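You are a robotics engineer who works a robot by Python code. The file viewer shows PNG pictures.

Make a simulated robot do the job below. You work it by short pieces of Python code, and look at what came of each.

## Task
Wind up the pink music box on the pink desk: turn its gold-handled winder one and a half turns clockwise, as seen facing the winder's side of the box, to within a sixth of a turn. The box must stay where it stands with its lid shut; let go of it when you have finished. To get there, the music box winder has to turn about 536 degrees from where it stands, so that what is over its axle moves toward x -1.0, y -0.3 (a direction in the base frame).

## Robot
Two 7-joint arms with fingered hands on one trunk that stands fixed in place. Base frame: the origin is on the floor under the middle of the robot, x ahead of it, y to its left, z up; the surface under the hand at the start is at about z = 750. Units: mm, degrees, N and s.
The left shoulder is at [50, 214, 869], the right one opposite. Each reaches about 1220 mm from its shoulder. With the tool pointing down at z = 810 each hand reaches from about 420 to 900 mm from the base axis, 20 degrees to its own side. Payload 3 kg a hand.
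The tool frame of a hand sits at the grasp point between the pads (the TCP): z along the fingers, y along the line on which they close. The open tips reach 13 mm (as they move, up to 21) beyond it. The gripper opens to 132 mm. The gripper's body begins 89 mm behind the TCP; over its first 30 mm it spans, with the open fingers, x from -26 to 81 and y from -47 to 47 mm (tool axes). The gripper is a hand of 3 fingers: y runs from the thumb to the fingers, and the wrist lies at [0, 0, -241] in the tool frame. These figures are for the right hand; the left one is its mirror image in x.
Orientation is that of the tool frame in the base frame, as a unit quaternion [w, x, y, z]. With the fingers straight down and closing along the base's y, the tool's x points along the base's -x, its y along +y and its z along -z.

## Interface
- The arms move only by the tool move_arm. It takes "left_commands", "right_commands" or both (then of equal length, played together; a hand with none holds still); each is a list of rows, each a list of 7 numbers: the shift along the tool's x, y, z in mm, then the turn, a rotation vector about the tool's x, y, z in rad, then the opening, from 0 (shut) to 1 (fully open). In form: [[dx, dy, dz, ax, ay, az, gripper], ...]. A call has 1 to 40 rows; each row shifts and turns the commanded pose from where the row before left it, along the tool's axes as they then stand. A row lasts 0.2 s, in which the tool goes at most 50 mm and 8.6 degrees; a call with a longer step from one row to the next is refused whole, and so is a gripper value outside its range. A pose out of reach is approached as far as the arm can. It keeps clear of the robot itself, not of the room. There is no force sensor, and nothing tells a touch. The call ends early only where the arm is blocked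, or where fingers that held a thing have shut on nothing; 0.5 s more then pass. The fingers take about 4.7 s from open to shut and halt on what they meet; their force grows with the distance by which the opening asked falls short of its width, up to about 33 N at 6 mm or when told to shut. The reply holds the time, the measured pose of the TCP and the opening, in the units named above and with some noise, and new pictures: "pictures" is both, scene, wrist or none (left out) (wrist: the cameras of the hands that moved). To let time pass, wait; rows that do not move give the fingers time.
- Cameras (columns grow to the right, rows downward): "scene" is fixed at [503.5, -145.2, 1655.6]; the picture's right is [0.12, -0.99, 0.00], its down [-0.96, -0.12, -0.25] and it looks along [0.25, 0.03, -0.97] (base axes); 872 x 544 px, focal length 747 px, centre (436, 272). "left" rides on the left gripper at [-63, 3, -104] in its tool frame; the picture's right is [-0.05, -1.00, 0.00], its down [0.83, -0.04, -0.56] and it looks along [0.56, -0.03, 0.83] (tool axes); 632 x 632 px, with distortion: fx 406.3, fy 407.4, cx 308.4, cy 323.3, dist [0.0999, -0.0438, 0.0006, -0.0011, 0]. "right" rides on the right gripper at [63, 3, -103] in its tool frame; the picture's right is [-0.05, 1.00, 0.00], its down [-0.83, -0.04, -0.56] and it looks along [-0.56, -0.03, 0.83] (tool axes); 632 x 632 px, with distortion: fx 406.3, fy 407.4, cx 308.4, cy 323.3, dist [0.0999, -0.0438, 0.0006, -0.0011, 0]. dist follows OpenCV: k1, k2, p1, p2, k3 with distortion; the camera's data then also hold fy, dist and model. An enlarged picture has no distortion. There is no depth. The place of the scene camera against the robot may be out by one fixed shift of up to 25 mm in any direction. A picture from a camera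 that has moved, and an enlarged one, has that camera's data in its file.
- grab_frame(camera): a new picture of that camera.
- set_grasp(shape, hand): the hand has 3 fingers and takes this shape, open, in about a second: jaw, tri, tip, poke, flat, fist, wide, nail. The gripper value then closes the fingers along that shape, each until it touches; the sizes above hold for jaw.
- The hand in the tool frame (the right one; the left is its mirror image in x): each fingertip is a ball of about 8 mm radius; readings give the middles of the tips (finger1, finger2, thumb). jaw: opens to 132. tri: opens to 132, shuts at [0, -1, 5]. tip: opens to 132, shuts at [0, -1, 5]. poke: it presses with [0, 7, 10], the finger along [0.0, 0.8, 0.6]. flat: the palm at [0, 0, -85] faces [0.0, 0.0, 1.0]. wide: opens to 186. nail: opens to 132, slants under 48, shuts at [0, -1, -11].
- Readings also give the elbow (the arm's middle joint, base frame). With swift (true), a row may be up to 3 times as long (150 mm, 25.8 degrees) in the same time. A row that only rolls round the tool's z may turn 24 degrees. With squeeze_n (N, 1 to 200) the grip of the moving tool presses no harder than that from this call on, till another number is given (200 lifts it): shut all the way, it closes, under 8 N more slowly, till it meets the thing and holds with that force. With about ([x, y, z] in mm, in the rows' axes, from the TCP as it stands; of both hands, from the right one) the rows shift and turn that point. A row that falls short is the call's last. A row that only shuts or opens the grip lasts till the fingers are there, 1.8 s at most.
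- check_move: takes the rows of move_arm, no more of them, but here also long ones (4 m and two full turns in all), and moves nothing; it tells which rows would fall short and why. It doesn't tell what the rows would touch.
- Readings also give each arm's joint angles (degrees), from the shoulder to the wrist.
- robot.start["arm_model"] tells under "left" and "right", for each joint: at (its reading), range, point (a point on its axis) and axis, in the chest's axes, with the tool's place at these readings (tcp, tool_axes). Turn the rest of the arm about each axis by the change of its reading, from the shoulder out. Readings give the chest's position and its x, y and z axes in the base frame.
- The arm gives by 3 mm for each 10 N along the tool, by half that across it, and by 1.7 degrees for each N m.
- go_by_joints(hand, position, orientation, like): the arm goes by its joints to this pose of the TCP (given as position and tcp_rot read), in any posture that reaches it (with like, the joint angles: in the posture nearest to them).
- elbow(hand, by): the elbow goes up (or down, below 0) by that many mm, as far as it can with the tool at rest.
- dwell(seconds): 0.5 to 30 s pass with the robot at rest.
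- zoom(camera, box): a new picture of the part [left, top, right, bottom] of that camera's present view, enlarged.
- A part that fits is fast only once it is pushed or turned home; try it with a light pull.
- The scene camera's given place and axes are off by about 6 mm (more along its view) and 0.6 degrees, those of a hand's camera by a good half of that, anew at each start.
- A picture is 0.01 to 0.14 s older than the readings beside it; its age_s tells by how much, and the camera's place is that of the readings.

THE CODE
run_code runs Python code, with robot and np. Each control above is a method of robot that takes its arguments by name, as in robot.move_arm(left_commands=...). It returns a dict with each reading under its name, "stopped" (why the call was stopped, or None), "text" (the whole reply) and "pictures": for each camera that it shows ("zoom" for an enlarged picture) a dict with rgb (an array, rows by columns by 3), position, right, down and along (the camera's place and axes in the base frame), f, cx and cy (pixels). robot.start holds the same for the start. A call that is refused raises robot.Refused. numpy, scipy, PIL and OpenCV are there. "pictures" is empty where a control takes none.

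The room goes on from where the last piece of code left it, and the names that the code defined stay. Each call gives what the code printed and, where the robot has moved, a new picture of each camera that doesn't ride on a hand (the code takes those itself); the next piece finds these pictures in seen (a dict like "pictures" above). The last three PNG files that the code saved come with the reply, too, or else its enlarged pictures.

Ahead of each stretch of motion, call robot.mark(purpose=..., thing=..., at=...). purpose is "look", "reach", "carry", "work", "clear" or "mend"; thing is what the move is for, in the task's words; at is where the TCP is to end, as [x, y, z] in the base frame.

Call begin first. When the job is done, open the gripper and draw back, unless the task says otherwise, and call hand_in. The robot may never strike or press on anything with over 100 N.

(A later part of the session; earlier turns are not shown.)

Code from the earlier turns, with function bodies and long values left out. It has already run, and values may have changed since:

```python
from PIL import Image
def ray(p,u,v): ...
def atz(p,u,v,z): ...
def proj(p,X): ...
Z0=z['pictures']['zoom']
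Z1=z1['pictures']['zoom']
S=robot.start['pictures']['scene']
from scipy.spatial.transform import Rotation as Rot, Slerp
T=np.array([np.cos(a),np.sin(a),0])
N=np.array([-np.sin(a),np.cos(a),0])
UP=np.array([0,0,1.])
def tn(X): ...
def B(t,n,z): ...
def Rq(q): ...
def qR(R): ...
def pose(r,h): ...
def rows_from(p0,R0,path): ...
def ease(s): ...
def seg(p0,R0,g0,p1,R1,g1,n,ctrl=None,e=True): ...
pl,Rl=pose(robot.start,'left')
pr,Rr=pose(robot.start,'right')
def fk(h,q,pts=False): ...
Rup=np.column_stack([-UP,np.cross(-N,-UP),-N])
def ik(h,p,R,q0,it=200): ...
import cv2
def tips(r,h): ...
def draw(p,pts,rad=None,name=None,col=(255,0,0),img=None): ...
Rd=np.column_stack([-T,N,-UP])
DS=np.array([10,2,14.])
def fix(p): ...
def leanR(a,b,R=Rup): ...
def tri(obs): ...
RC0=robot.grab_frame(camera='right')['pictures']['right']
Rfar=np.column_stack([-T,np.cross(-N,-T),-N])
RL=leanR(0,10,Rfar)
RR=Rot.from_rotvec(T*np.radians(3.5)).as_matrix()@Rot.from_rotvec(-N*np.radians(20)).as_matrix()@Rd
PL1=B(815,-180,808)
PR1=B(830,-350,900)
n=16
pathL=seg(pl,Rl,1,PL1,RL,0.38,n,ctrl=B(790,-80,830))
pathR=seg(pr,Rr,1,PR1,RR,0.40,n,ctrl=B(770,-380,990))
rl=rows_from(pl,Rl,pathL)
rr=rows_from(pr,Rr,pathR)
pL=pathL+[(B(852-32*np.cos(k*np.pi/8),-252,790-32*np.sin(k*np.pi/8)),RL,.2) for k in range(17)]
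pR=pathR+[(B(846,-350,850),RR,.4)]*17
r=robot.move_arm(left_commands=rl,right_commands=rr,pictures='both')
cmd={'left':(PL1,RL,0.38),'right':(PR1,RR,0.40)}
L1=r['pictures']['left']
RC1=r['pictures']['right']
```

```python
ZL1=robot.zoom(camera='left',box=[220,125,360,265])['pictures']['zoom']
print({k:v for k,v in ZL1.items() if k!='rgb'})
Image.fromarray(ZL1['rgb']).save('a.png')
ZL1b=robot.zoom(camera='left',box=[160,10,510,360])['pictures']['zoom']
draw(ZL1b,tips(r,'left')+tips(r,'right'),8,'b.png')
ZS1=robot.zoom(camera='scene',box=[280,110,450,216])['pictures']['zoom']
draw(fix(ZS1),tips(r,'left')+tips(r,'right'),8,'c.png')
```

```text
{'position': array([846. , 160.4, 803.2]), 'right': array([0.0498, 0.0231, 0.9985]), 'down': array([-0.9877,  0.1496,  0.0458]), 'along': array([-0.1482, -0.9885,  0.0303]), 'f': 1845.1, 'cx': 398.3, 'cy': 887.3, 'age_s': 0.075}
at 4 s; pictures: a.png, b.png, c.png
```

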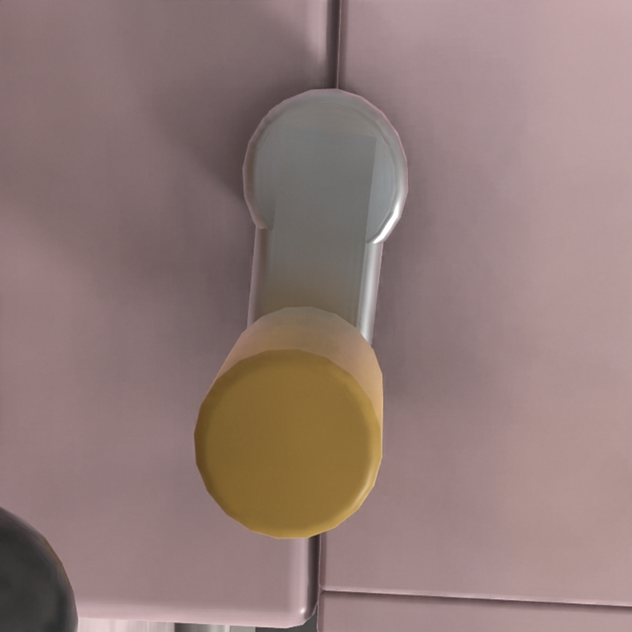

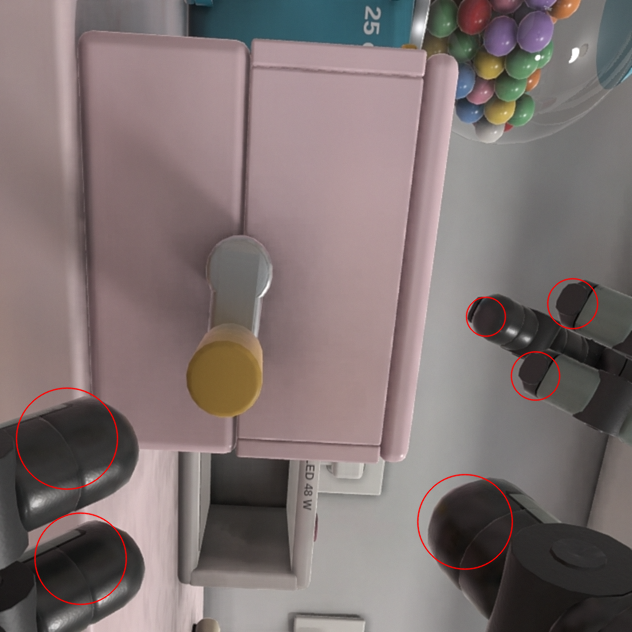

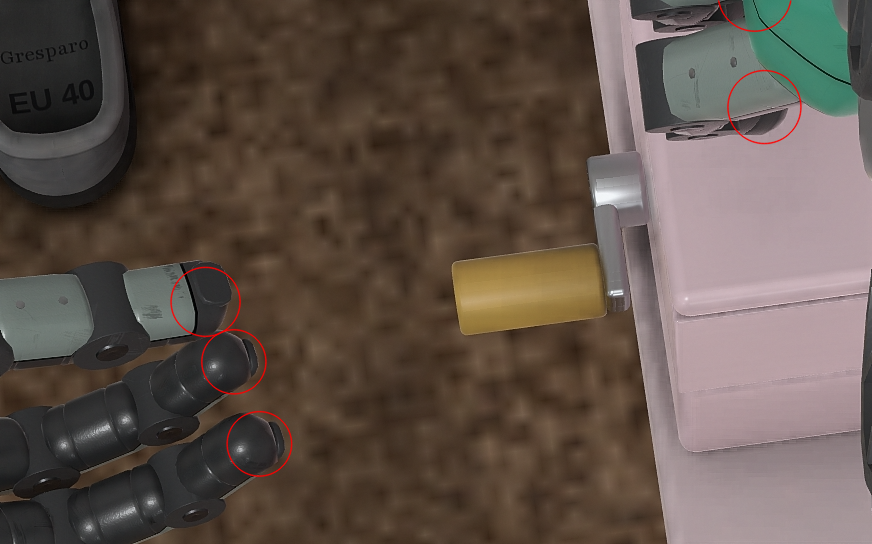

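```python
def atn(p,u,v,n):
    o,d=ray(p,u,v); return o+d*(n-o@N)/(d@N)
for nm,a_,b_ in [('hub',(439,176),(326,174)),('hend',(234,336),(288,444)),('hbase',(455,307),(307,386))]:
    X,e=tri([(fix(Z1),a_),(ZL1,b_)]); print(nm,tn(X).round(1),e)
for nn in [-273,-276,-279]:
    h=tn(atn(ZL1,326,174,nn)); e=tn(atn(ZL1,288,444,nn+35))
    print(nn,h.round(1),e.round(1),(e-h).round(1))
    print(' hubD',np.linalg.norm(atn(ZL1,244,174,nn-1)-atn(ZL1,408,174,nn-1)),'hD',np.linalg.norm(atn(ZL1,194,444,nn+35)-atn(ZL1,382,444,nn+35)))
    print(' box',[tn(atn(ZL1b,*uv,nn-17)).round(1) for uv in [(80,30),(460,56),(407,462),(245,40),(235,453)]])
print('scene dims',np.linalg.norm(atz(fix(Z1),232,280,792)-atz(fix(Z1),246,390,792)),tn(atz(fix(Z1),439,176,792)),tn(atz(fix(Z1),455,307,792)),tn(atz(fix(Z1),234,336,792)))
for nm,a_,b_ in [('hingeL',(445,375),(279,57)),('hingeR',(551,361),(141,66)),('tabL',(397,73),(303,317)),('tabR',(499,61),(230,322))]:
    X,e=tri([(fix(Z0),a_),(RC1,b_)]); print(nm,tn(X).round(1),e)
X,e=tri([(ZL1,(288,444)),(RC1,(529,70))]); print('hend LR',tn(X).round(1),e)
```

```text
hub [ 848.7 -275.8  797.9] [0.3, 0.3]
hend [ 826.6 -239.6  796.1] [0.3, 0.3]
hbase [ 826.5 -275.5  796.6] [0.4, 0.4]
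-273 [ 849.1 -273.   798.1] [ 827.2 -238.   796.3] [-21.8  35.   -1.7]
 hubD 17.289647776015048 hD 17.342310704754283
 box [array([ 902. , -290. ,  755.7]), array([ 901.9, -290. ,  851.6]), array([ 795.2, -290. ,  851.8]), array([ 902.3, -290. ,  796.9]), array([ 795.3, -290. ,  798.3])]
-276 [ 848.9 -276.   798. ] [ 826.7 -241.   796.2] [-22.2  35.   -1.8]
 hubD 17.5384495239586 hD 17.643959833132328
 box [array([ 902.6, -293. ,  755. ]), array([ 902.5, -293. ,  852.2]), array([ 794.4, -293. ,  852.5]), array([ 902.8, -293. ,  796.9]), array([ 794.5, -293. ,  798.2])]
-279 [ 848.8 -279.   797.9] [ 826.1 -244.   796.1] [-22.6  35.   -1.8]
 hubD 17.787251271902154 hD 17.945608961510267
 box [array([ 903.2, -296. ,  754.4]), array([ 903.1, -296. ,  852.9]), array([ 793.5, -296. ,  853.1]), array([ 903.4, -296. ,  796.8]), array([ 793.6, -296. ,  798.1])]
scene dims 19.26101467227635 [ 851.03346887 -275.82063138  792.        ] [ 827.94215338 -275.47484653  792.        ] [ 827.9768571  -239.41627997  792.        ]
hingeL [ 808.1 -349.8  799.7] [2.3, 2.3]
hingeR [ 777.4 -380.5  876.5] [1.9, 1.9]
tabL [ 922.1 -348.8  836.9] [2.4, 2.4]
tabR [ 919.7 -389.2  838.4] [3.3, 3.3]
hend LR [ 824.1 -245.9  795.4] [1.8, 1.8]
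at 4 s; pictures: none, as the robot has not moved
```

```python
def go(pathL=None,pathR=None,**kw):
    a={}
    if pathL: a['left_commands']=rows_from(*cmd['left'][:2],pathL)
    if pathR: a['right_commands']=rows_from(*cmd['right'][:2],pathR)
    r=robot.move_arm(**a,**kw)
    if pathL: cmd['left']=pathL[-1]
    if pathR: cmd['right']=pathR[-1]
    rep(r); return r
def rep(r):
    print('t',r['time_s'],'stopped',r['stopped'])
    for h in ['left','right']:
        p,R=pose(r,h)
        print(h,'meas',tn(p).round(1),'meas-cmd',tn(p-cmd[h][0]).round(1),'rot',np.degrees(Rot.from_matrix(cmd[h][1].T@R).as_rotvec()).round(1),'open',r[h+'_opening'],r[h+'_fingertips'],r[h+'_joint angles'])
PL2=B(826.5,-253,796); PR2=B(852,-350,858)
n=9
pathL=seg(PL1,RL,.38,PL2,RL,.30,n,ctrl=B(825,-200,797))
pathR=seg(PR1,RR,.4,PR2,RR,.4,n,ctrl=B(852,-350,875))
print(robot.check_move(left_commands=rows_from(PL1,RL,pathL),right_commands=rows_from(PR1,RR,pathR))['text'].split('\n')[0])
robot.mark(purpose='reach',thing='gold-handled winder (left hand) and music box lid (right hand)',at=[float(x) for x in PL2])
r=go(pathL,pathR,pictures='both'); r2=r
L2=r['pictures']['left']; RC2=r['pictures']['right']
Image.fromarray(L2['rgb']).save('left.png'); Image.fromarray(RC2['rgb']).save('right.png')
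ZS2=robot.zoom(camera='scene',box=[280,110,450,216])['pictures']['zoom']
draw(fix(ZS2),tips(r,'left'),8,'c.png');
```

```text
every row is in reach
t 6.2 stopped None
left meas [ 825.6 -254.5  795.5] meas-cmd [-0.9 -1.5 -0.5] rot [-0.1  0.  -0.2] open 40.2 [[-11.9, 29.2, 5.6], [12.0, 28.3, 5.4], [-0.1, -28.9, 3.8]] [-25.0, 30.4, 21.7, 11.0, 95.3, 28.6, 45.2]
right meas [ 851.6 -351.5  865.6] meas-cmd [-0.4 -1.5  7.6] rot [ 0.2 -0.2  0.1] open 52.9 [[12.5, 34.5, 5.0], [-11.9, 33.9, 5.6], [-0.5, -35.4, 4.1]] [-1.0, 24.0, -1.9, 4.6, 8.3, 23.4, -101.0]
at 6 s; pictures: scene, left.png, right.png, c.png
```

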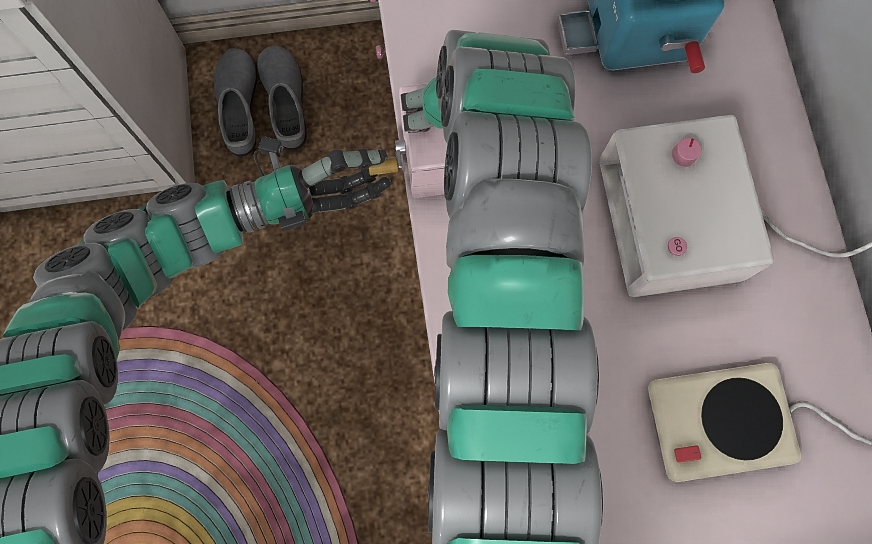

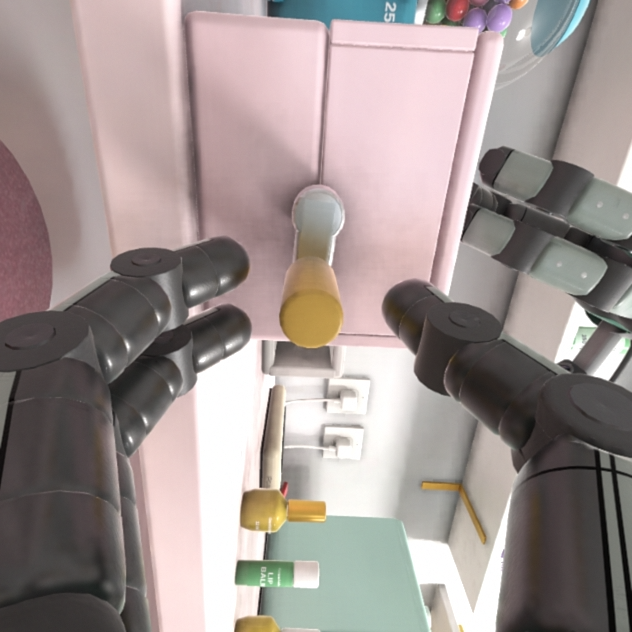

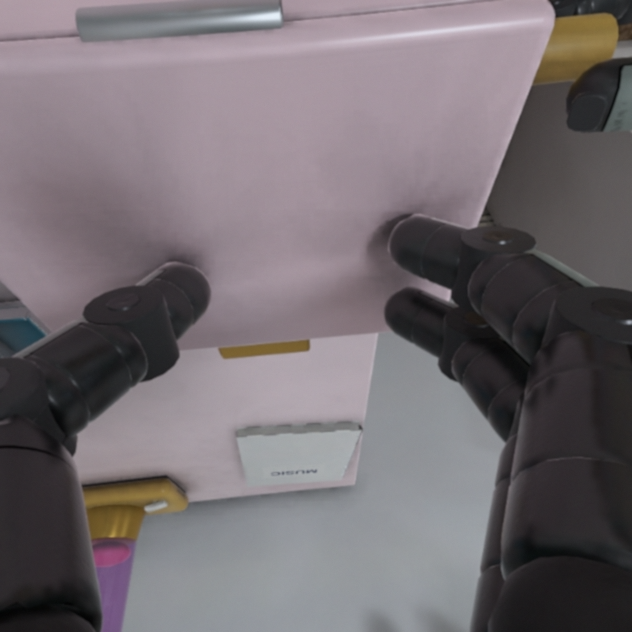

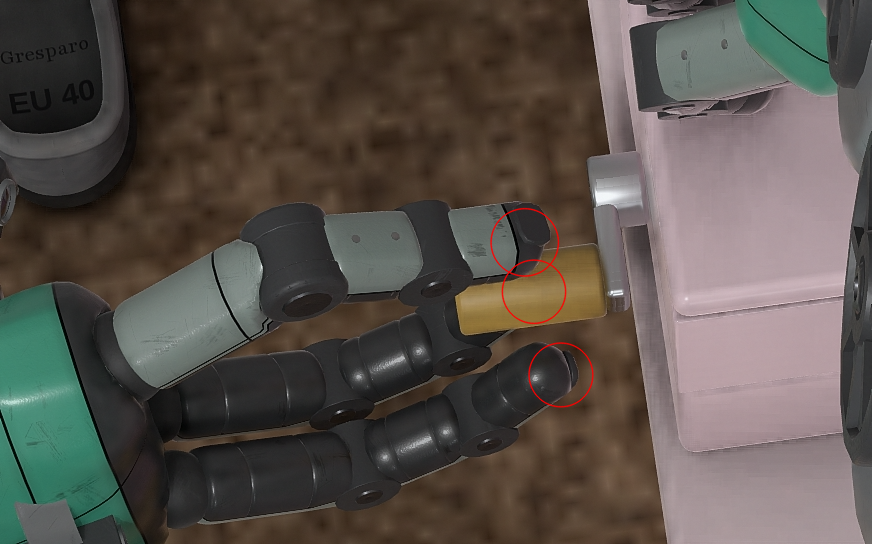

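```python
zz=robot.zoom(camera='left',box=[190,150,440,400]); ZL2=zz['pictures']['zoom']
print({k:v for k,v in ZL2.items() if k!='rgb'})
im=draw(ZL2,tips(r,'left'),8)
im=draw(ZL2,[B(848.9,-276,798),B(826.7,-241,796.2),B(826.7,-276,796.2)],8.8,'a.png',col=(0,0,255),img=im)
print(zz.keys())
```

```text
{'position': array([876. ,  91.7, 790.6]), 'right': array([0.0516, 0.0244, 0.9984]), 'down': array([-0.9876,  0.1497,  0.0474]), 'along': array([-0.1483, -0.9885,  0.0319]), 'f': 1037.5, 'cx': 299.1, 'cy': 435.9, 'age_s': 0.068}
dict_keys(['stopped', 'text', '2.55 times; it has an f, cx and cy of its own', 'pictures'])
at 6 s; pictures: a.png
```

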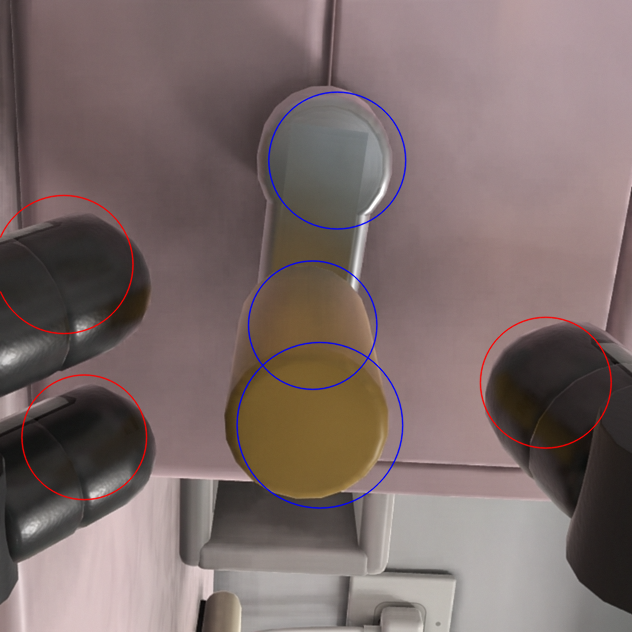

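```python
for nn in [-276,-278]:
    h=atn(ZL2,326,157,nn); e=atn(ZL2,306,421,nn+35)
    print(nn,tn(h).round(1),tn(e).round(1),tn(e-h).round(1),np.linalg.norm(atn(ZL2,225,421,nn+34.5)-atn(ZL2,387,421,nn+34.5)))
    h=atn(ZL2,326-11,157-9,nn); e=atn(ZL2,306-11,421-9,nn+35)
    print('  corr',tn(h).round(1),tn(e).round(1),tn(e-h).round(1))
print([tn(x).round(1) for x in tips(r,'left')])
print(tn(tri([(ZL1,(326,174)),(ZL2,(326,157))])[0]),tn(tri([(ZL1,(288,444)),(ZL2,(306,421))])[0]))
ps=[];
for i in range(10):
    g=robot.grab_frame(camera='left')['pictures']['left']; ps.append(tn(g['position']))
print(np.array(ps).mean(0),np.array(ps).std(0),tn(PL2+RL@np.array([-63,3,-104])))
```

```text
-276 [ 849.2 -276.   796.6] [ 827.1 -241.   794.8] [-22.1  35.   -1.8] 17.25898693985465
  corr [ 850.3 -276.   795.1] [ 828.  -241.   793.5] [-22.2  35.   -1.6]
-278 [ 848.9 -278.   796.7] [ 826.2 -243.   794.8] [-22.7  35.   -1.8] 17.597957115592212
  corr [ 850.  -278.   795.2] [ 827.2 -243.   793.6] [-22.8  35.   -1.6]
[array([ 838.2, -257.9,  766.2]), array([ 814.6, -261.9,  767.2]), array([ 826.5, -258.2,  824.4])]
[ 848.27786611 -284.07607148  797.37095202] [ 825.85653703 -244.40141882  795.48222433]
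[ 869.64228809 -139.66810932  790.6       ] [1.13686838e-13 2.84217094e-14 1.13686838e-13] [ 870.48347796 -139.64015849  793.        ]
at 6 s; pictures: none, as the robot has not moved
```

```python
PL3=B(827.0,-254,795.2)
robot.mark(purpose='reach',thing='gold handle of the winder',at=[float(x) for x in PL3])
r=go([(PL3,RL,0.22),(PL3,RL,0.0)],squeeze_n=14,pictures='wrist'); r3=r
def look(tag=''):
    global ZLc,ZSc
    ZLc=robot.zoom(camera='left',box=[170,130,470,430])['pictures']['zoom']; Image.fromarray(ZLc['rgb']).save('a.png')
    ZSc=robot.zoom(camera='scene',box=[280,100,450,206])['pictures']['zoom']; Image.fromarray(ZSc['rgb']).save('b.png')
    return ZLc,ZSc
ZL3,ZS3=look()
```

```text
t 8.3 stopped None
left meas [ 827.3 -254.4  795.2] meas-cmd [ 0.3 -0.4  0. ] rot [-0.1  0.  -0.2] open 8.2 [[-12.0, 11.4, 4.2], [11.7, 13.1, 5.4], [-0.2, -12.2, 3.6]] [-24.9, 30.5, 21.5, 10.9, 95.6, 28.6, 45.5]
right meas [ 851.5 -351.5  865.9] meas-cmd [-0.5 -1.5  7.9] rot [ 0.4 -0.3  0. ] open 52.0 [[12.5, 34.5, 5.0], [-11.9, 33.9, 5.6], [-0.5, -35.4, 4.1]] [-1.0, 23.9, -2.0, 4.7, 8.1, 23.3, -100.8]
at 8 s; pictures: scene, a.png, b.png
```

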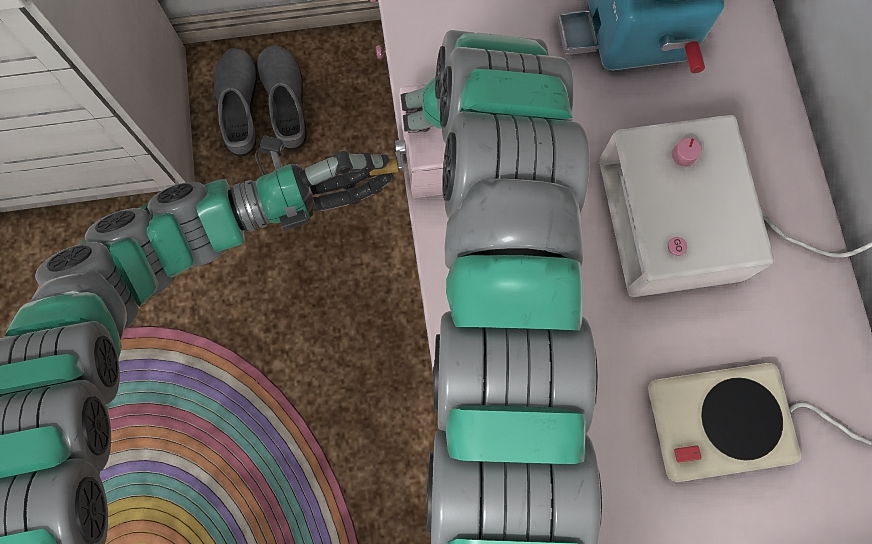

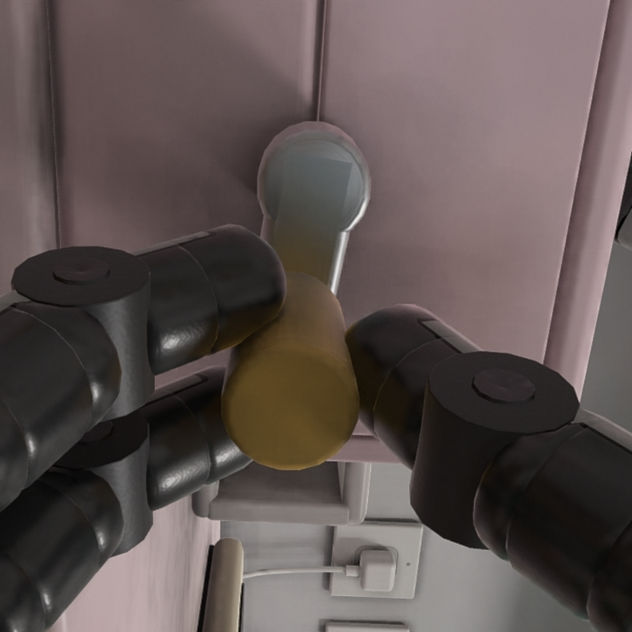

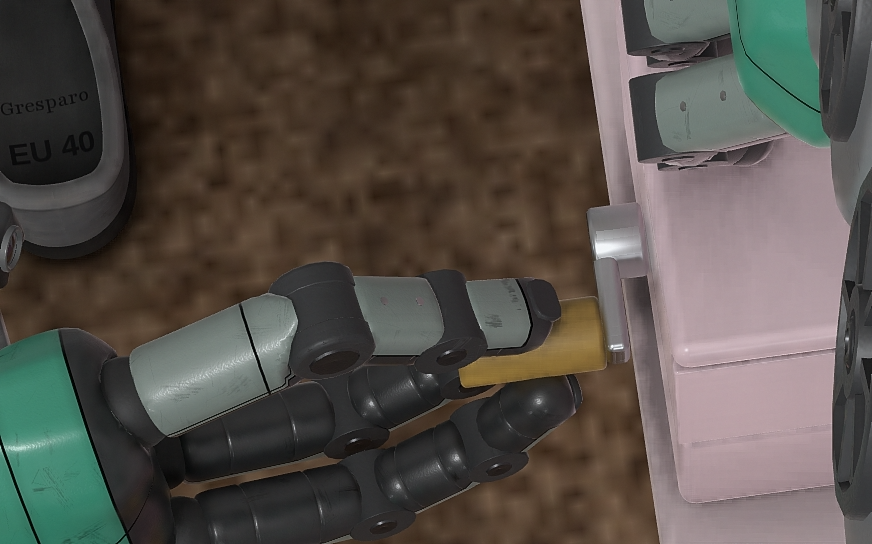

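```python
h=atn(ZL3,315,179,-277); e=atn(ZL3,290,404,-242); v=tn(e-h); print(tn(h).round(1),tn(e).round(1),v.round(1))
th0=np.degrees(np.arctan2(-v[2],-v[0])); RAD=22.4; print(th0,np.hypot(v[0],v[2]))
def cr(th): th=np.radians(th); return -RAD*(np.cos(th)*T+np.sin(th)*UP)
C=PL3-cr(th0); print('centre',tn(C))
full=[(C+cr(t),RL,0.0) for t in np.linspace(th0,540,37)[1:]]
print(robot.check_move(left_commands=rows_from(PL3,RL,full))['text'].split('\n')[0])
def arc(a,b,step=12):
    n=int(np.ceil(abs(b-a)/step)); return [(C+cr(t),RL,0.0) for t in np.linspace(a,b,n+1)[1:]]
robot.mark(purpose='work',thing='gold-handled winder of the music box',at=[float(x) for x in C+cr(540)])
r=go(arc(th0,100,10)); r4=r
ZL4,ZS4=look()
```

```text
[ 849.2 -277.   796.7] [ 826.7 -242.   793.8] [-22.5  35.   -2.9]
7.428698959363775 22.74008789314292
centre [ 849.21198617 -254.          798.09614752]
every row is in reach
t 10.7 stopped None
left meas [ 851.8 -255.3  775.6] meas-cmd [-1.3 -1.3 -0.4] rot [-0.1  0.1 -0.1] open 8.5 [[-11.7, 2.6, 0.1], [11.5, 15.6, 6.0], [0.0, -10.7, 3.3]] [-21.4, 32.9, 18.3, 8.1, 100.3, 28.5, 50.7]
right meas [ 851.6 -351.6  866. ] meas-cmd [-0.4 -1.6  8. ] rot [ 0.1 -0.3  0.1] open 52.0 [[12.5, 34.5, 5.0], [-11.9, 33.9, 5.6], [-0.5, -35.4, 4.1]] [-1.0, 24.0, -1.9, 4.6, 8.3, 23.4, -101.0]
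at 11 s; pictures: scene, a.png, b.png
```

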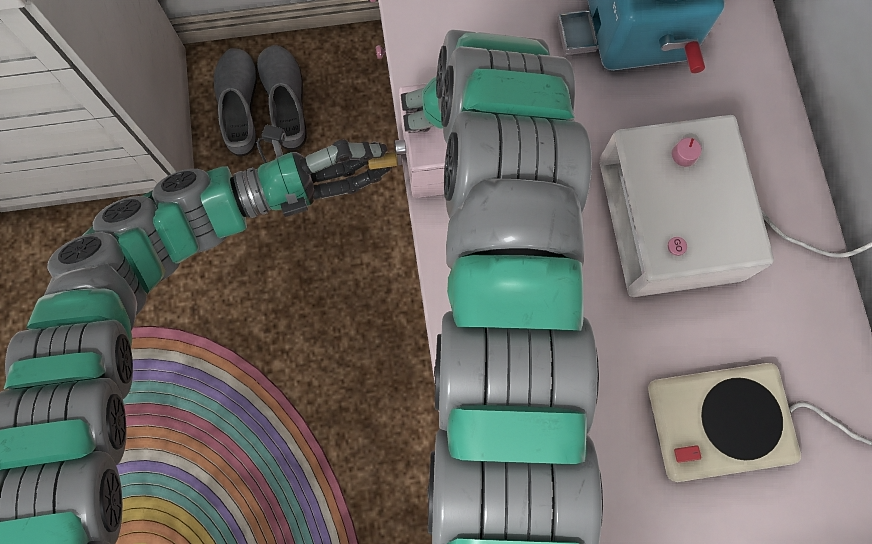

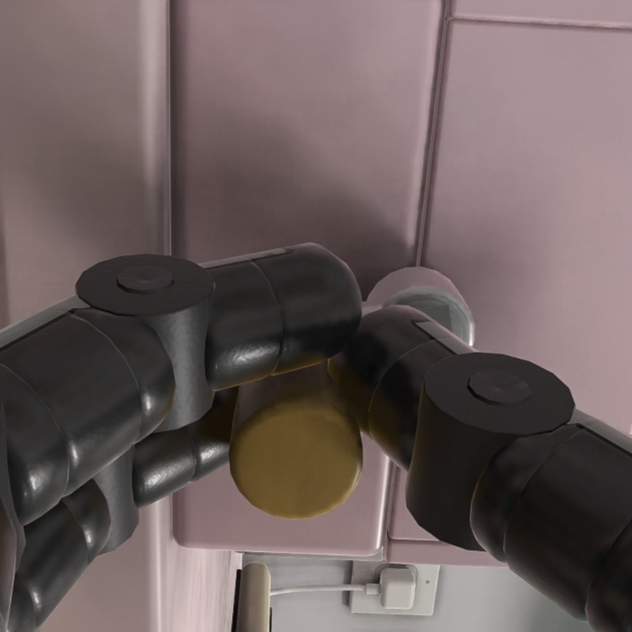

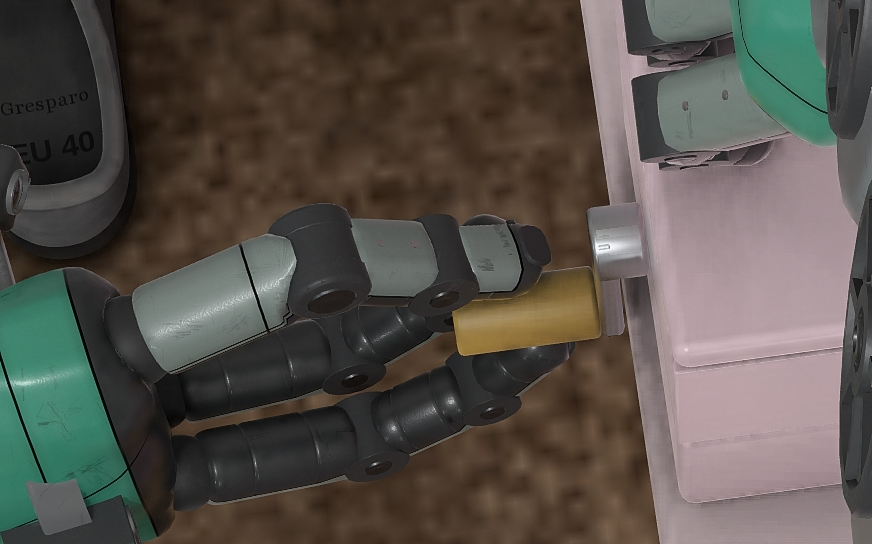

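```python
HUB=B(849.2,-277,796.7)
e=atn(ZL4,296,457,-242); v=tn(e-HUB); print(tn(e).round(1),v.round(1),np.degrees(np.arctan2(-v[2],-v[0])),np.hypot(v[0],v[2]), proj(ZL4,HUB))
p,R=pose(r4,'left'); print('in tool now',(R.T@(e-p)).round(1)); p,R=pose(r3,'left'); print('in tool before',(R.T@(atn(ZL3,290,404,-242)-p)).round(1))
print(r4['text'])
ZH=robot.zoom(camera='left',box=[260,295,360,395])['pictures']['zoom']
def enh(im):
    im=im.astype(float); lo,hi=np.percentile(im,1),np.percentile(im,90); return (np.clip((im-lo)/(hi-lo),0,1)**0.7*255).astype(np.uint8)
def ortho(p,c,half=14,px=600):
    u=np.linspace(-half,half,px); U,V=np.meshgrid(u,u)
    X=c[None,None]-U[...,None]*T-V[...,None]*UP
    m=proj(p,X).astype(np.float32); return cv2.remap(p['rgb'],m[...,0],m[...,1],cv2.INTER_CUBIC)
Image.fromarray(np.hstack([enh(ortho(ZL1,atn(ZL1,288,444,-242))),enh(ortho(ZH,e))])).save('a.png')
```

```text
[ 842.4 -242.   774.3] [ -6.8  35.  -22.4] 73.03222460704308 23.455029373965115 [430.74577465 328.68996284]
in tool now [  7.    1.4 -14.7]
in tool before [ -1.5   1.4 -12.3]
time_s: 10.7
left_position: [888.9, -24.6, 775.6]
left_tcp_rot: [0.152, -0.154, 0.691, -0.69]
left_opening: 8.5
left_shape: jaw
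left_fingertips: [[-11.7, 2.6, 0.1], [11.5, 15.6, 6.0], [0.0, -10.7, 3.3]]
left_joint angles: [-21.4, 32.9, 18.3, 8.1, 100.3, 28.5, 50.7]
left_elbow: [568.1, 221.3, 930.5]
right_position: [913.8, -117.6, 866.0]
right_tcp_rot: [0.171, -0.123, 0.976, 0.052]
right_opening: 52.0
right_shape: jaw
right_fingertips: [[12.5, 34.5, 5.0], [-11.9, 33.9, 5.6], [-0.5, -35.4, 4.1]]
right_joint angles: [-1.0, 24.0, -1.9, 4.6, 8.3, 23.4, -101.0]
right_elbow: [577.7, -182.3, 1178.4]
left joints allow a turn about the tool's z of: [230.0, -130.0]
chest position: [0.8, 0.1, 952.8]
chest axes: [[1.0, -0.0001, 0.0002], [0.0001, 1.0, 0.0], [-0.0002, 0.0, 1.0]]
at 11 s; pictures: a.png
```

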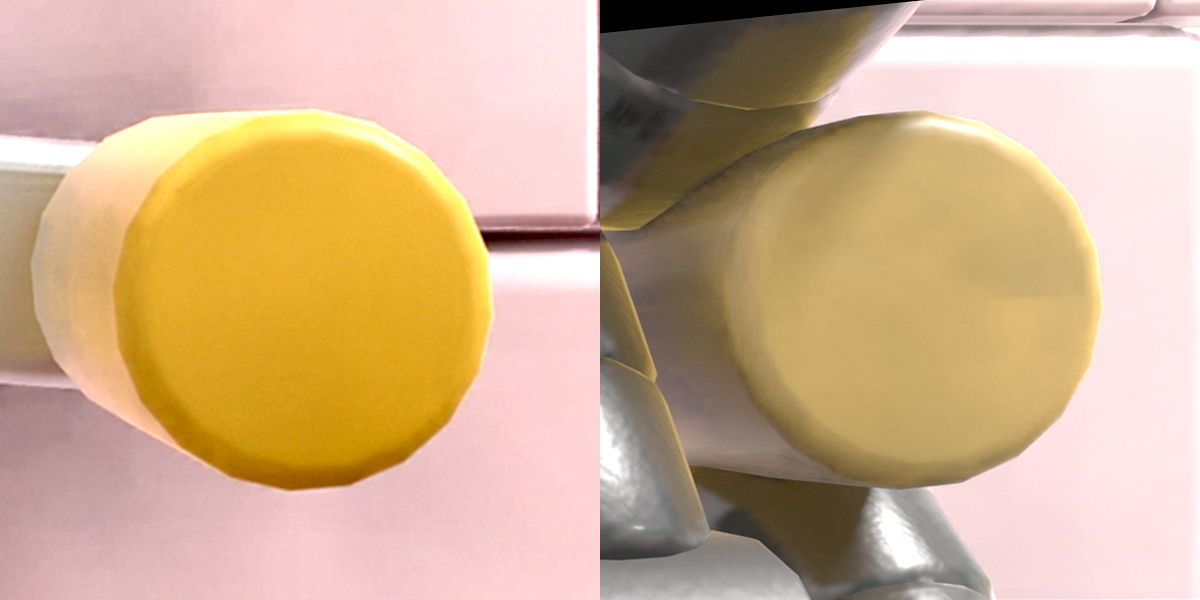

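```python
def RLr(rho,lean): return leanR(0,lean,Rfar)@Rot.from_rotvec([0,0,np.radians(rho)]).as_matrix()
HT=B(849.9,-259,796.0)   # hub axis in the plane of the fingertip balls
HO=np.array([0,1.5,4.5]) # handle's seat in the tool frame
def grip_pose(th,rho,lean,g=0.0,extra=0):
    R=RLr(rho,lean); return (HT+cr(th)*(1+extra/RAD)-R@HO,R,g)
p,R=pose(r3,'left'); print('seat before',(R.T@(HT+cr(th0)-p)).round(1))
for lean in [0,2,4,6]:
  for extra in [0,10]:
    path=[grip_pose(71,-45,(10+lean)/2),grip_pose(71,-90,lean)]+[grip_pose(t,-90+(t-71)*300/334,lean,extra=extra) for t in np.linspace(71,405,24)[1:]]
    print(lean,extra,robot.check_move(left_commands=rows_from(*cmd['left'][:2],path))['text'].split('\n')[0][:200])
```

```text
seat before [0.4 2.1 4.6]
0 0 left hand would fall short: row 6, 7, 8, 9, 10 (row 6: joint 2 at its end (1 is at the shoulder); short by 3.0 mm and 6.0 degrees; another posture of the arm reaches the last pose)
0 10 left hand would fall short: row 5, 6, 7, 8, 9, 10, 11, 12 (row 5: joint 2 at its end (1 is at the shoulder); short by 9.0 mm and 13.0 degrees; another posture of the arm reaches the last pose)
2 0 every row is in reach
2 10 left hand would fall short: row 6, 7, 8, 9, 10 (row 6: joint 2 at its end (1 is at the shoulder); short by 3.0 mm and 3.0 degrees; another posture of the arm reaches the last pose)
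4 0 every row is in reach
4 10 every row is in reach
6 0 every row is in reach
6 10 every row is in reach
at 11 s; pictures: scene
```

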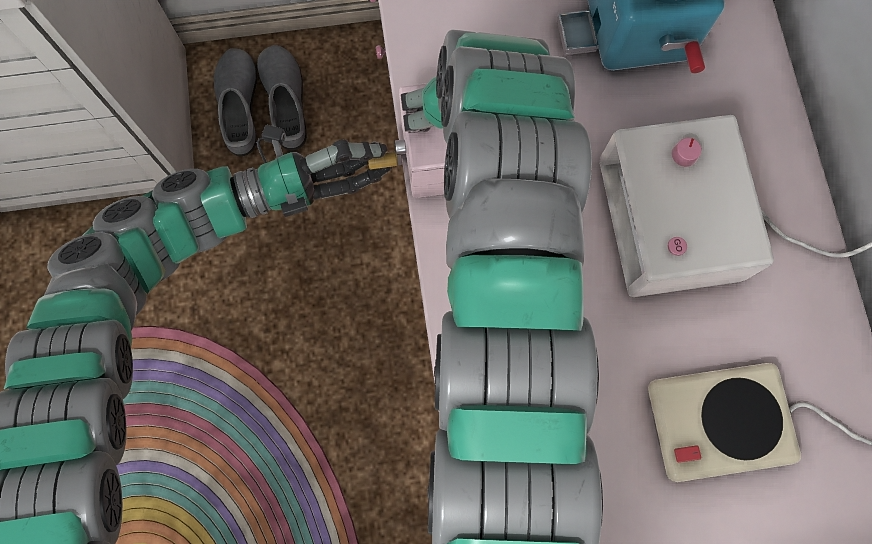

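```python
HO=np.array([0,2.2,4.5])
robot.mark(purpose='mend',thing='grip on the gold handle of the winder',at=[float(x) for x in grip_pose(71,-90,4)[0]])
p0,R0,_=cmd['left']
path=[(p0,R0,0.22),grip_pose(71,-7,9.5,0.22),grip_pose(71,-15,9,0.22)]
r=go(path); r5=r
ZL5,ZS5=look()
draw(ZL5,[HUB,HUB+cr(71)+35*N],8.8,'a.png');
```

```text
t 12.8 stopped None
left meas [ 842.  -254.2  776. ] meas-cmd [-0.4  0.2 -0.9] rot [-0.3 -0.1  0.1] open 28.5 [[-11.6, 22.3, 5.3], [11.9, 23.0, 5.2], [-0.6, -23.1, 4.8]] [-18.4, 31.8, 16.7, 9.5, 98.5, 28.3, 62.0]
right meas [ 851.7 -351.6  865.9] meas-cmd [-0.3 -1.6  7.9] rot [ 0.4 -0.3  0. ] open 52.3 [[12.5, 34.5, 5.0], [-11.9, 33.9, 5.6], [-0.5, -35.4, 4.1]] [-1.0, 24.0, -1.9, 4.6, 8.2, 23.4, -100.9]
at 13 s; pictures: scene, b.png, a.png
```

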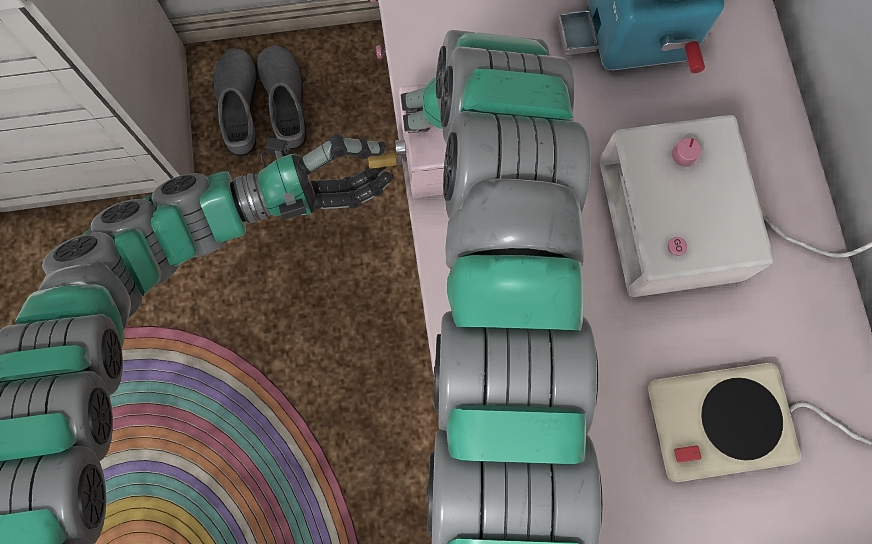

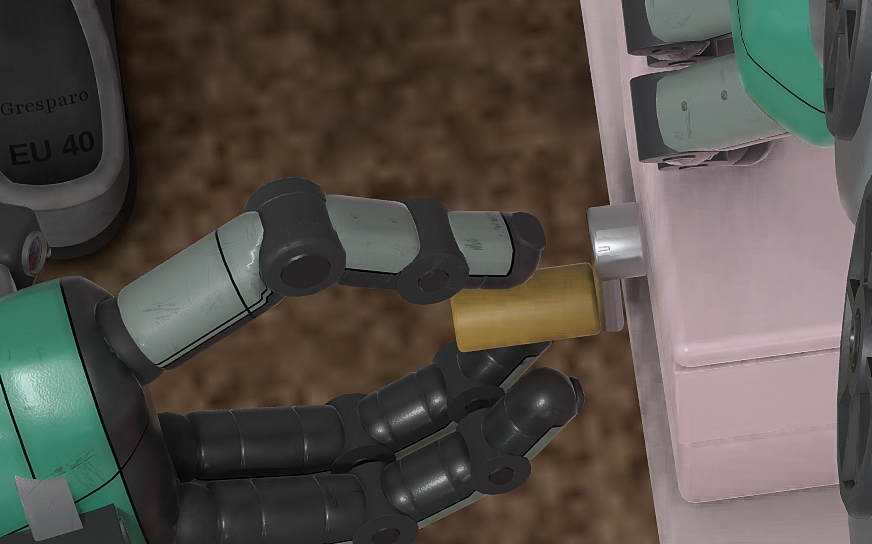

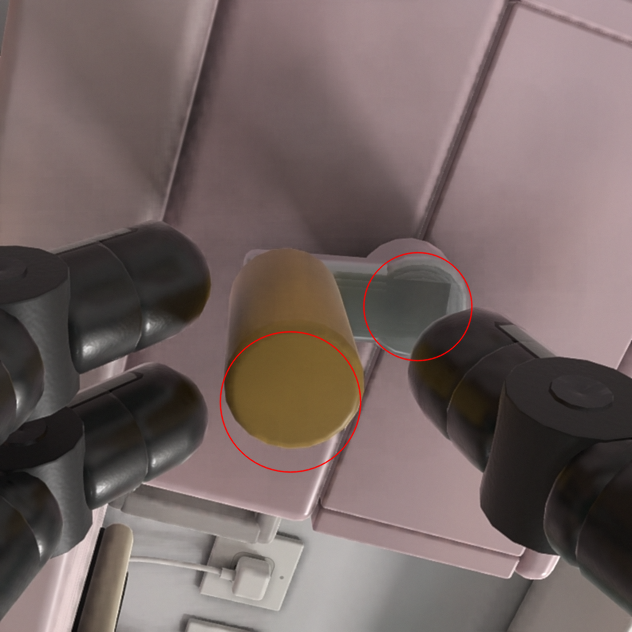

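```python
def ang(Z,huv,euv):
    h=atn(Z,*huv,-277); e=atn(Z,*euv,-242); v=tn(e-h)
    print('hub',tn(h).round(1),'end',tn(e).round(1),'angle',round(np.degrees(np.arctan2(-v[2],-v[0]))%360,1),'R',round(np.hypot(v[0],v[2]),1))
ang(ZL5,(414,304),(293,387))
TH=75
path=[grip_pose(TH,rho,ln,0.22) for rho,ln in zip(np.linspace(-15,-95,11)[1:],np.linspace(9,4,11)[1:])]
path+=[grip_pose(TH,-95,4,0.04)]
r=go(path,squeeze_n=40); r6=r
ZL6,ZS6=look()
```

```text
hub [ 849.4 -277.   796. ] end [ 843.9 -242.   775.3] angle 75.2 R 21.5
t 16.7 stopped None
left meas [ 846.7 -255.7  772.7] meas-cmd [ 0.7 -1.3 -1.5] rot [-0.1  0.1  0.2] open 10.8 [[-12.0, 11.9, 3.2], [12.3, 9.2, 4.2], [-0.2, -11.9, 2.7]] [0.3, 33.0, 4.1, 7.3, 97.6, 27.6, 146.1]
right meas [ 851.8 -351.3  865.8] meas-cmd [-0.2 -1.3  7.8] rot [ 0.4 -0.3  0. ] open 53.2 [[11.9, 36.1, 4.5], [-11.9, 33.9, 5.6], [-0.3, -35.3, 4.3]] [-1.0, 24.0, -1.9, 4.6, 8.2, 23.4, -100.9]
at 17 s; pictures: scene, a.png, b.png
```

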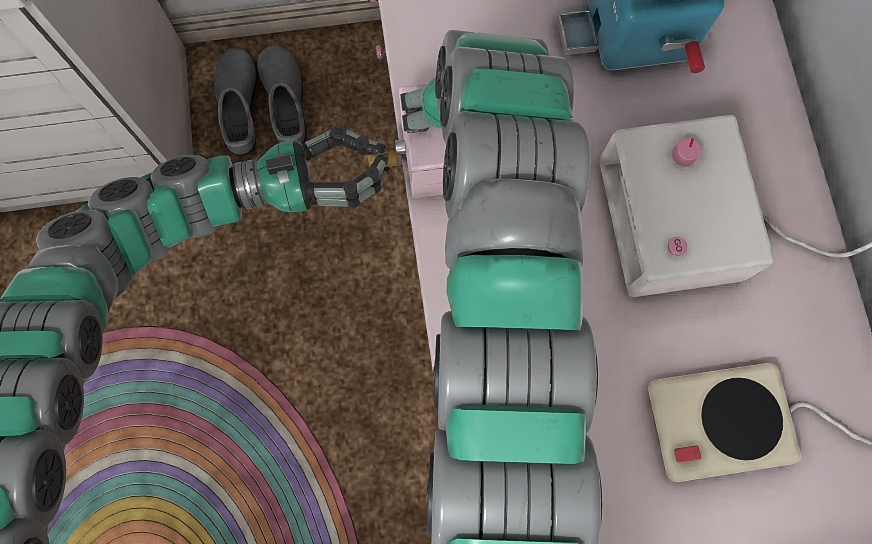

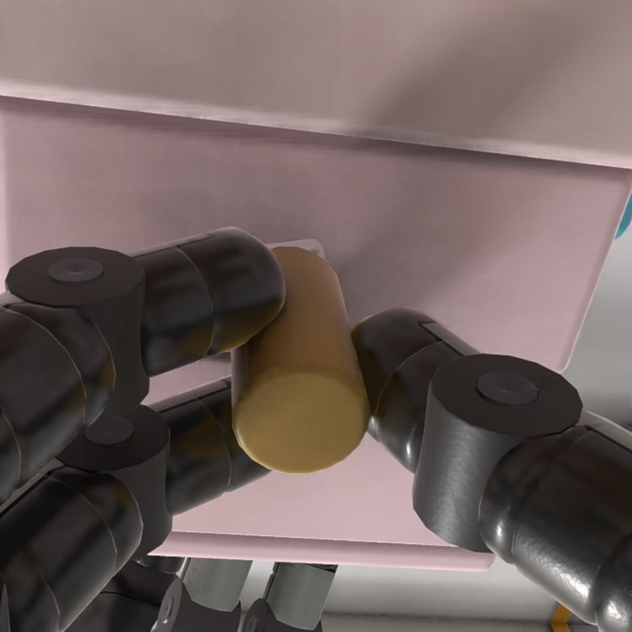

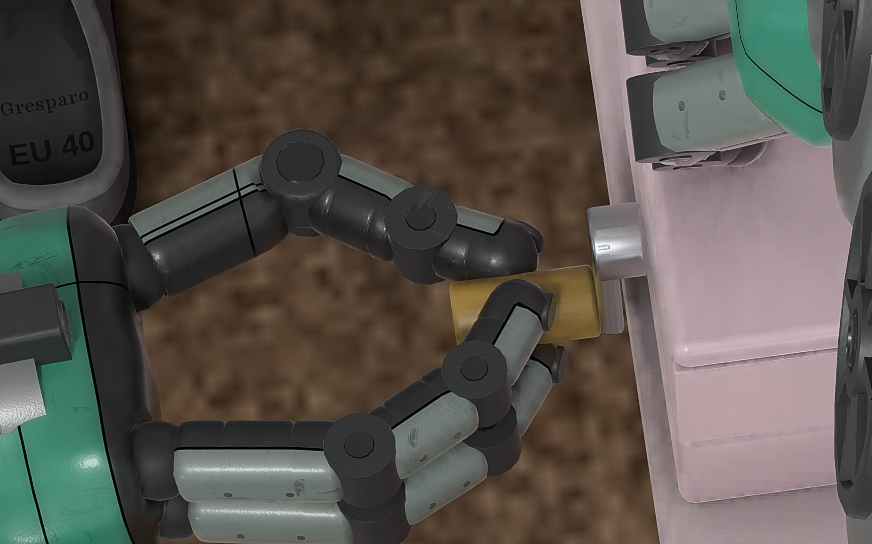

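```python
def wind(a,b,ra,rb,g=0.04,step=8.3):
    n=int(np.ceil(max(abs(rb-ra)/step,abs(b-a)/12)))
    return [grip_pose(t,rho,4,g) for t,rho in zip(np.linspace(a,b,n+1)[1:],np.linspace(ra,rb,n+1)[1:])]
robot.mark(purpose='work',thing='gold-handled winder of the music box',at=[float(x) for x in grip_pose(385,210,4)[0]])
path=wind(75,230,-95,60)
print(robot.check_move(left_commands=rows_from(*cmd['left'][:2],path+wind(230,385,60,212)))['text'].split('\n')[0])
r=go(path); r7=r
ZL7,ZS7=look()
draw(ZL7,[HUB,HUB+cr(230)+35*N],8.8,'a.png');
```

```text
every row is in reach
t 21.0 stopped None
left meas [ 860.3 -255.   811.6] meas-cmd [-1.8 -0.4 -2.7] rot [ 0.1  0.4 -0. ] open 11.8 [[-12.0, 11.9, 3.2], [12.3, 9.2, 4.2], [0.1, -10.1, 1.9]] [-12.5, 33.0, 12.9, 5.7, 96.2, 29.0, -0.9]
right meas [ 852.2 -351.4  865.5] meas-cmd [ 0.2 -1.4  7.5] rot [ 0.4 -0.5  0.1] open 52.6 [[12.2, 32.4, 4.7], [-11.9, 33.9, 5.6], [-0.1, -35.2, 3.7]] [-0.9, 24.0, -2.0, 4.7, 8.0, 23.3, -100.7]
at 21 s; pictures: scene, b.png, a.png
```

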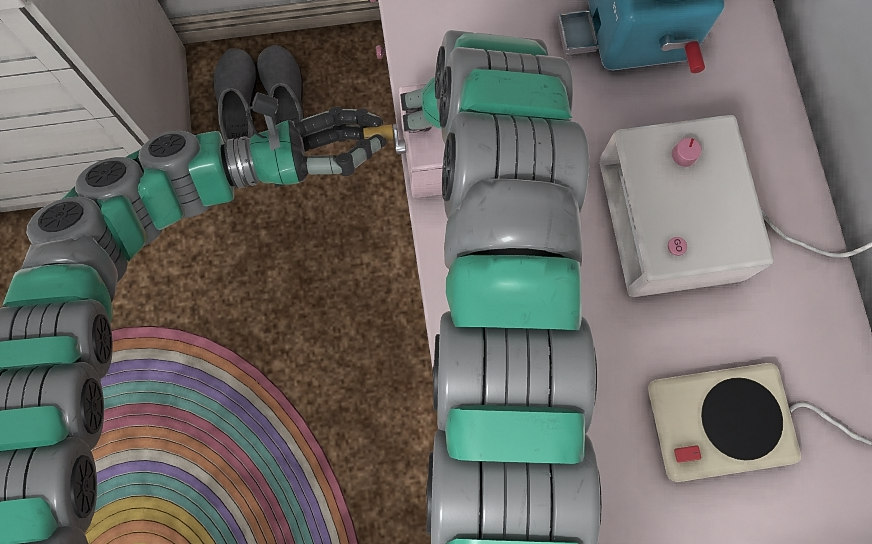

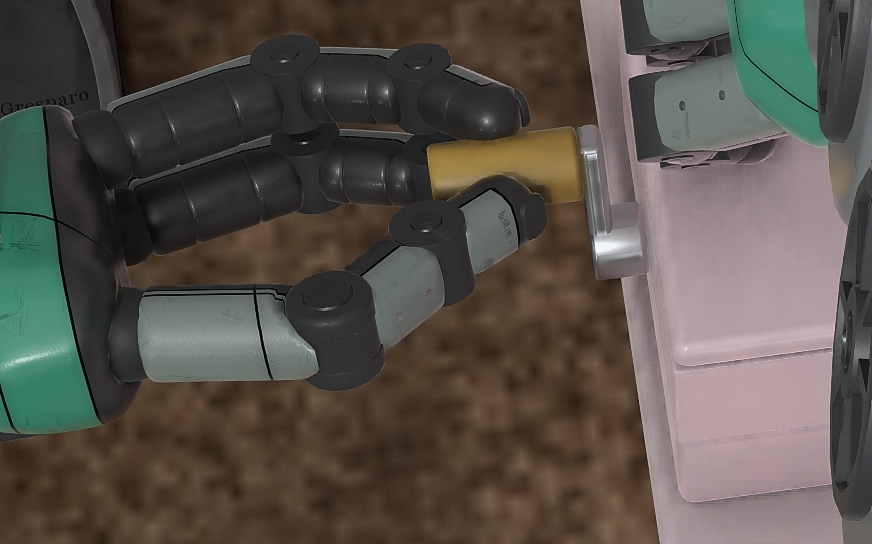

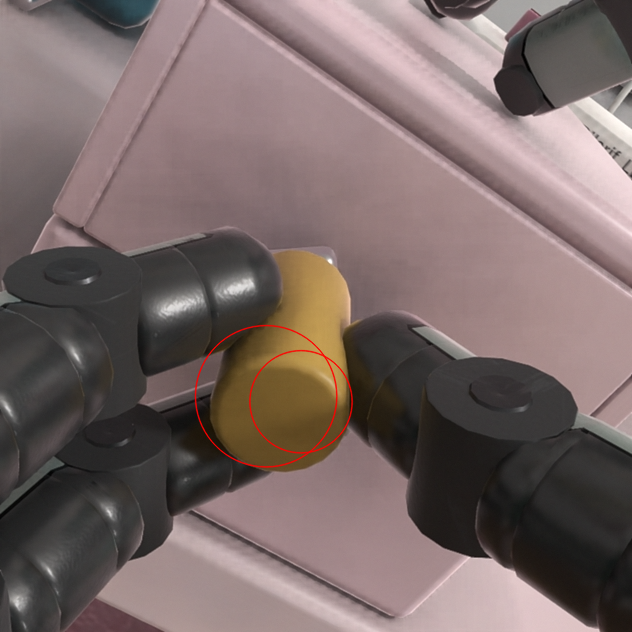

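```python
HT=B(849.8,-259,794.6); RAD=21.8
path=wind(230,390,60,208)
print(robot.check_move(left_commands=rows_from(*cmd['left'][:2],path))['text'].split('\n')[0])
robot.mark(purpose='work',thing='gold-handled winder of the music box',at=[float(x) for x in path[-1][0]])
r=go(path); r8=r
ZL8,ZS8=look()
draw(ZL8,[HUB,HUB+cr(390)+35*N],8.8,'a.png');
```

```text
every row is in reach
t 25.1 stopped None
left meas [ 832.  -255.1  783.3] meas-cmd [ 0.3 -0.7  1.5] rot [-0.4 -0.2  0.3] open 11.4 [[-12.2, 13.2, 3.4], [11.5, 9.8, 5.0], [0.1, -10.1, 1.9]] [-22.9, 34.1, 19.6, 6.2, 98.3, 30.6, -152.1]
right meas [ 852.2 -351.4  865.6] meas-cmd [ 0.2 -1.4  7.6] rot [ 0.4 -0.3  0.2] open 53.3 [[12.6, 35.3, 5.2], [-11.9, 33.9, 5.6], [-0.1, -35.2, 3.7]] [-0.9, 24.0, -2.0, 4.6, 8.3, 23.4, -101.0]
at 25 s; pictures: scene, b.png, a.png
```

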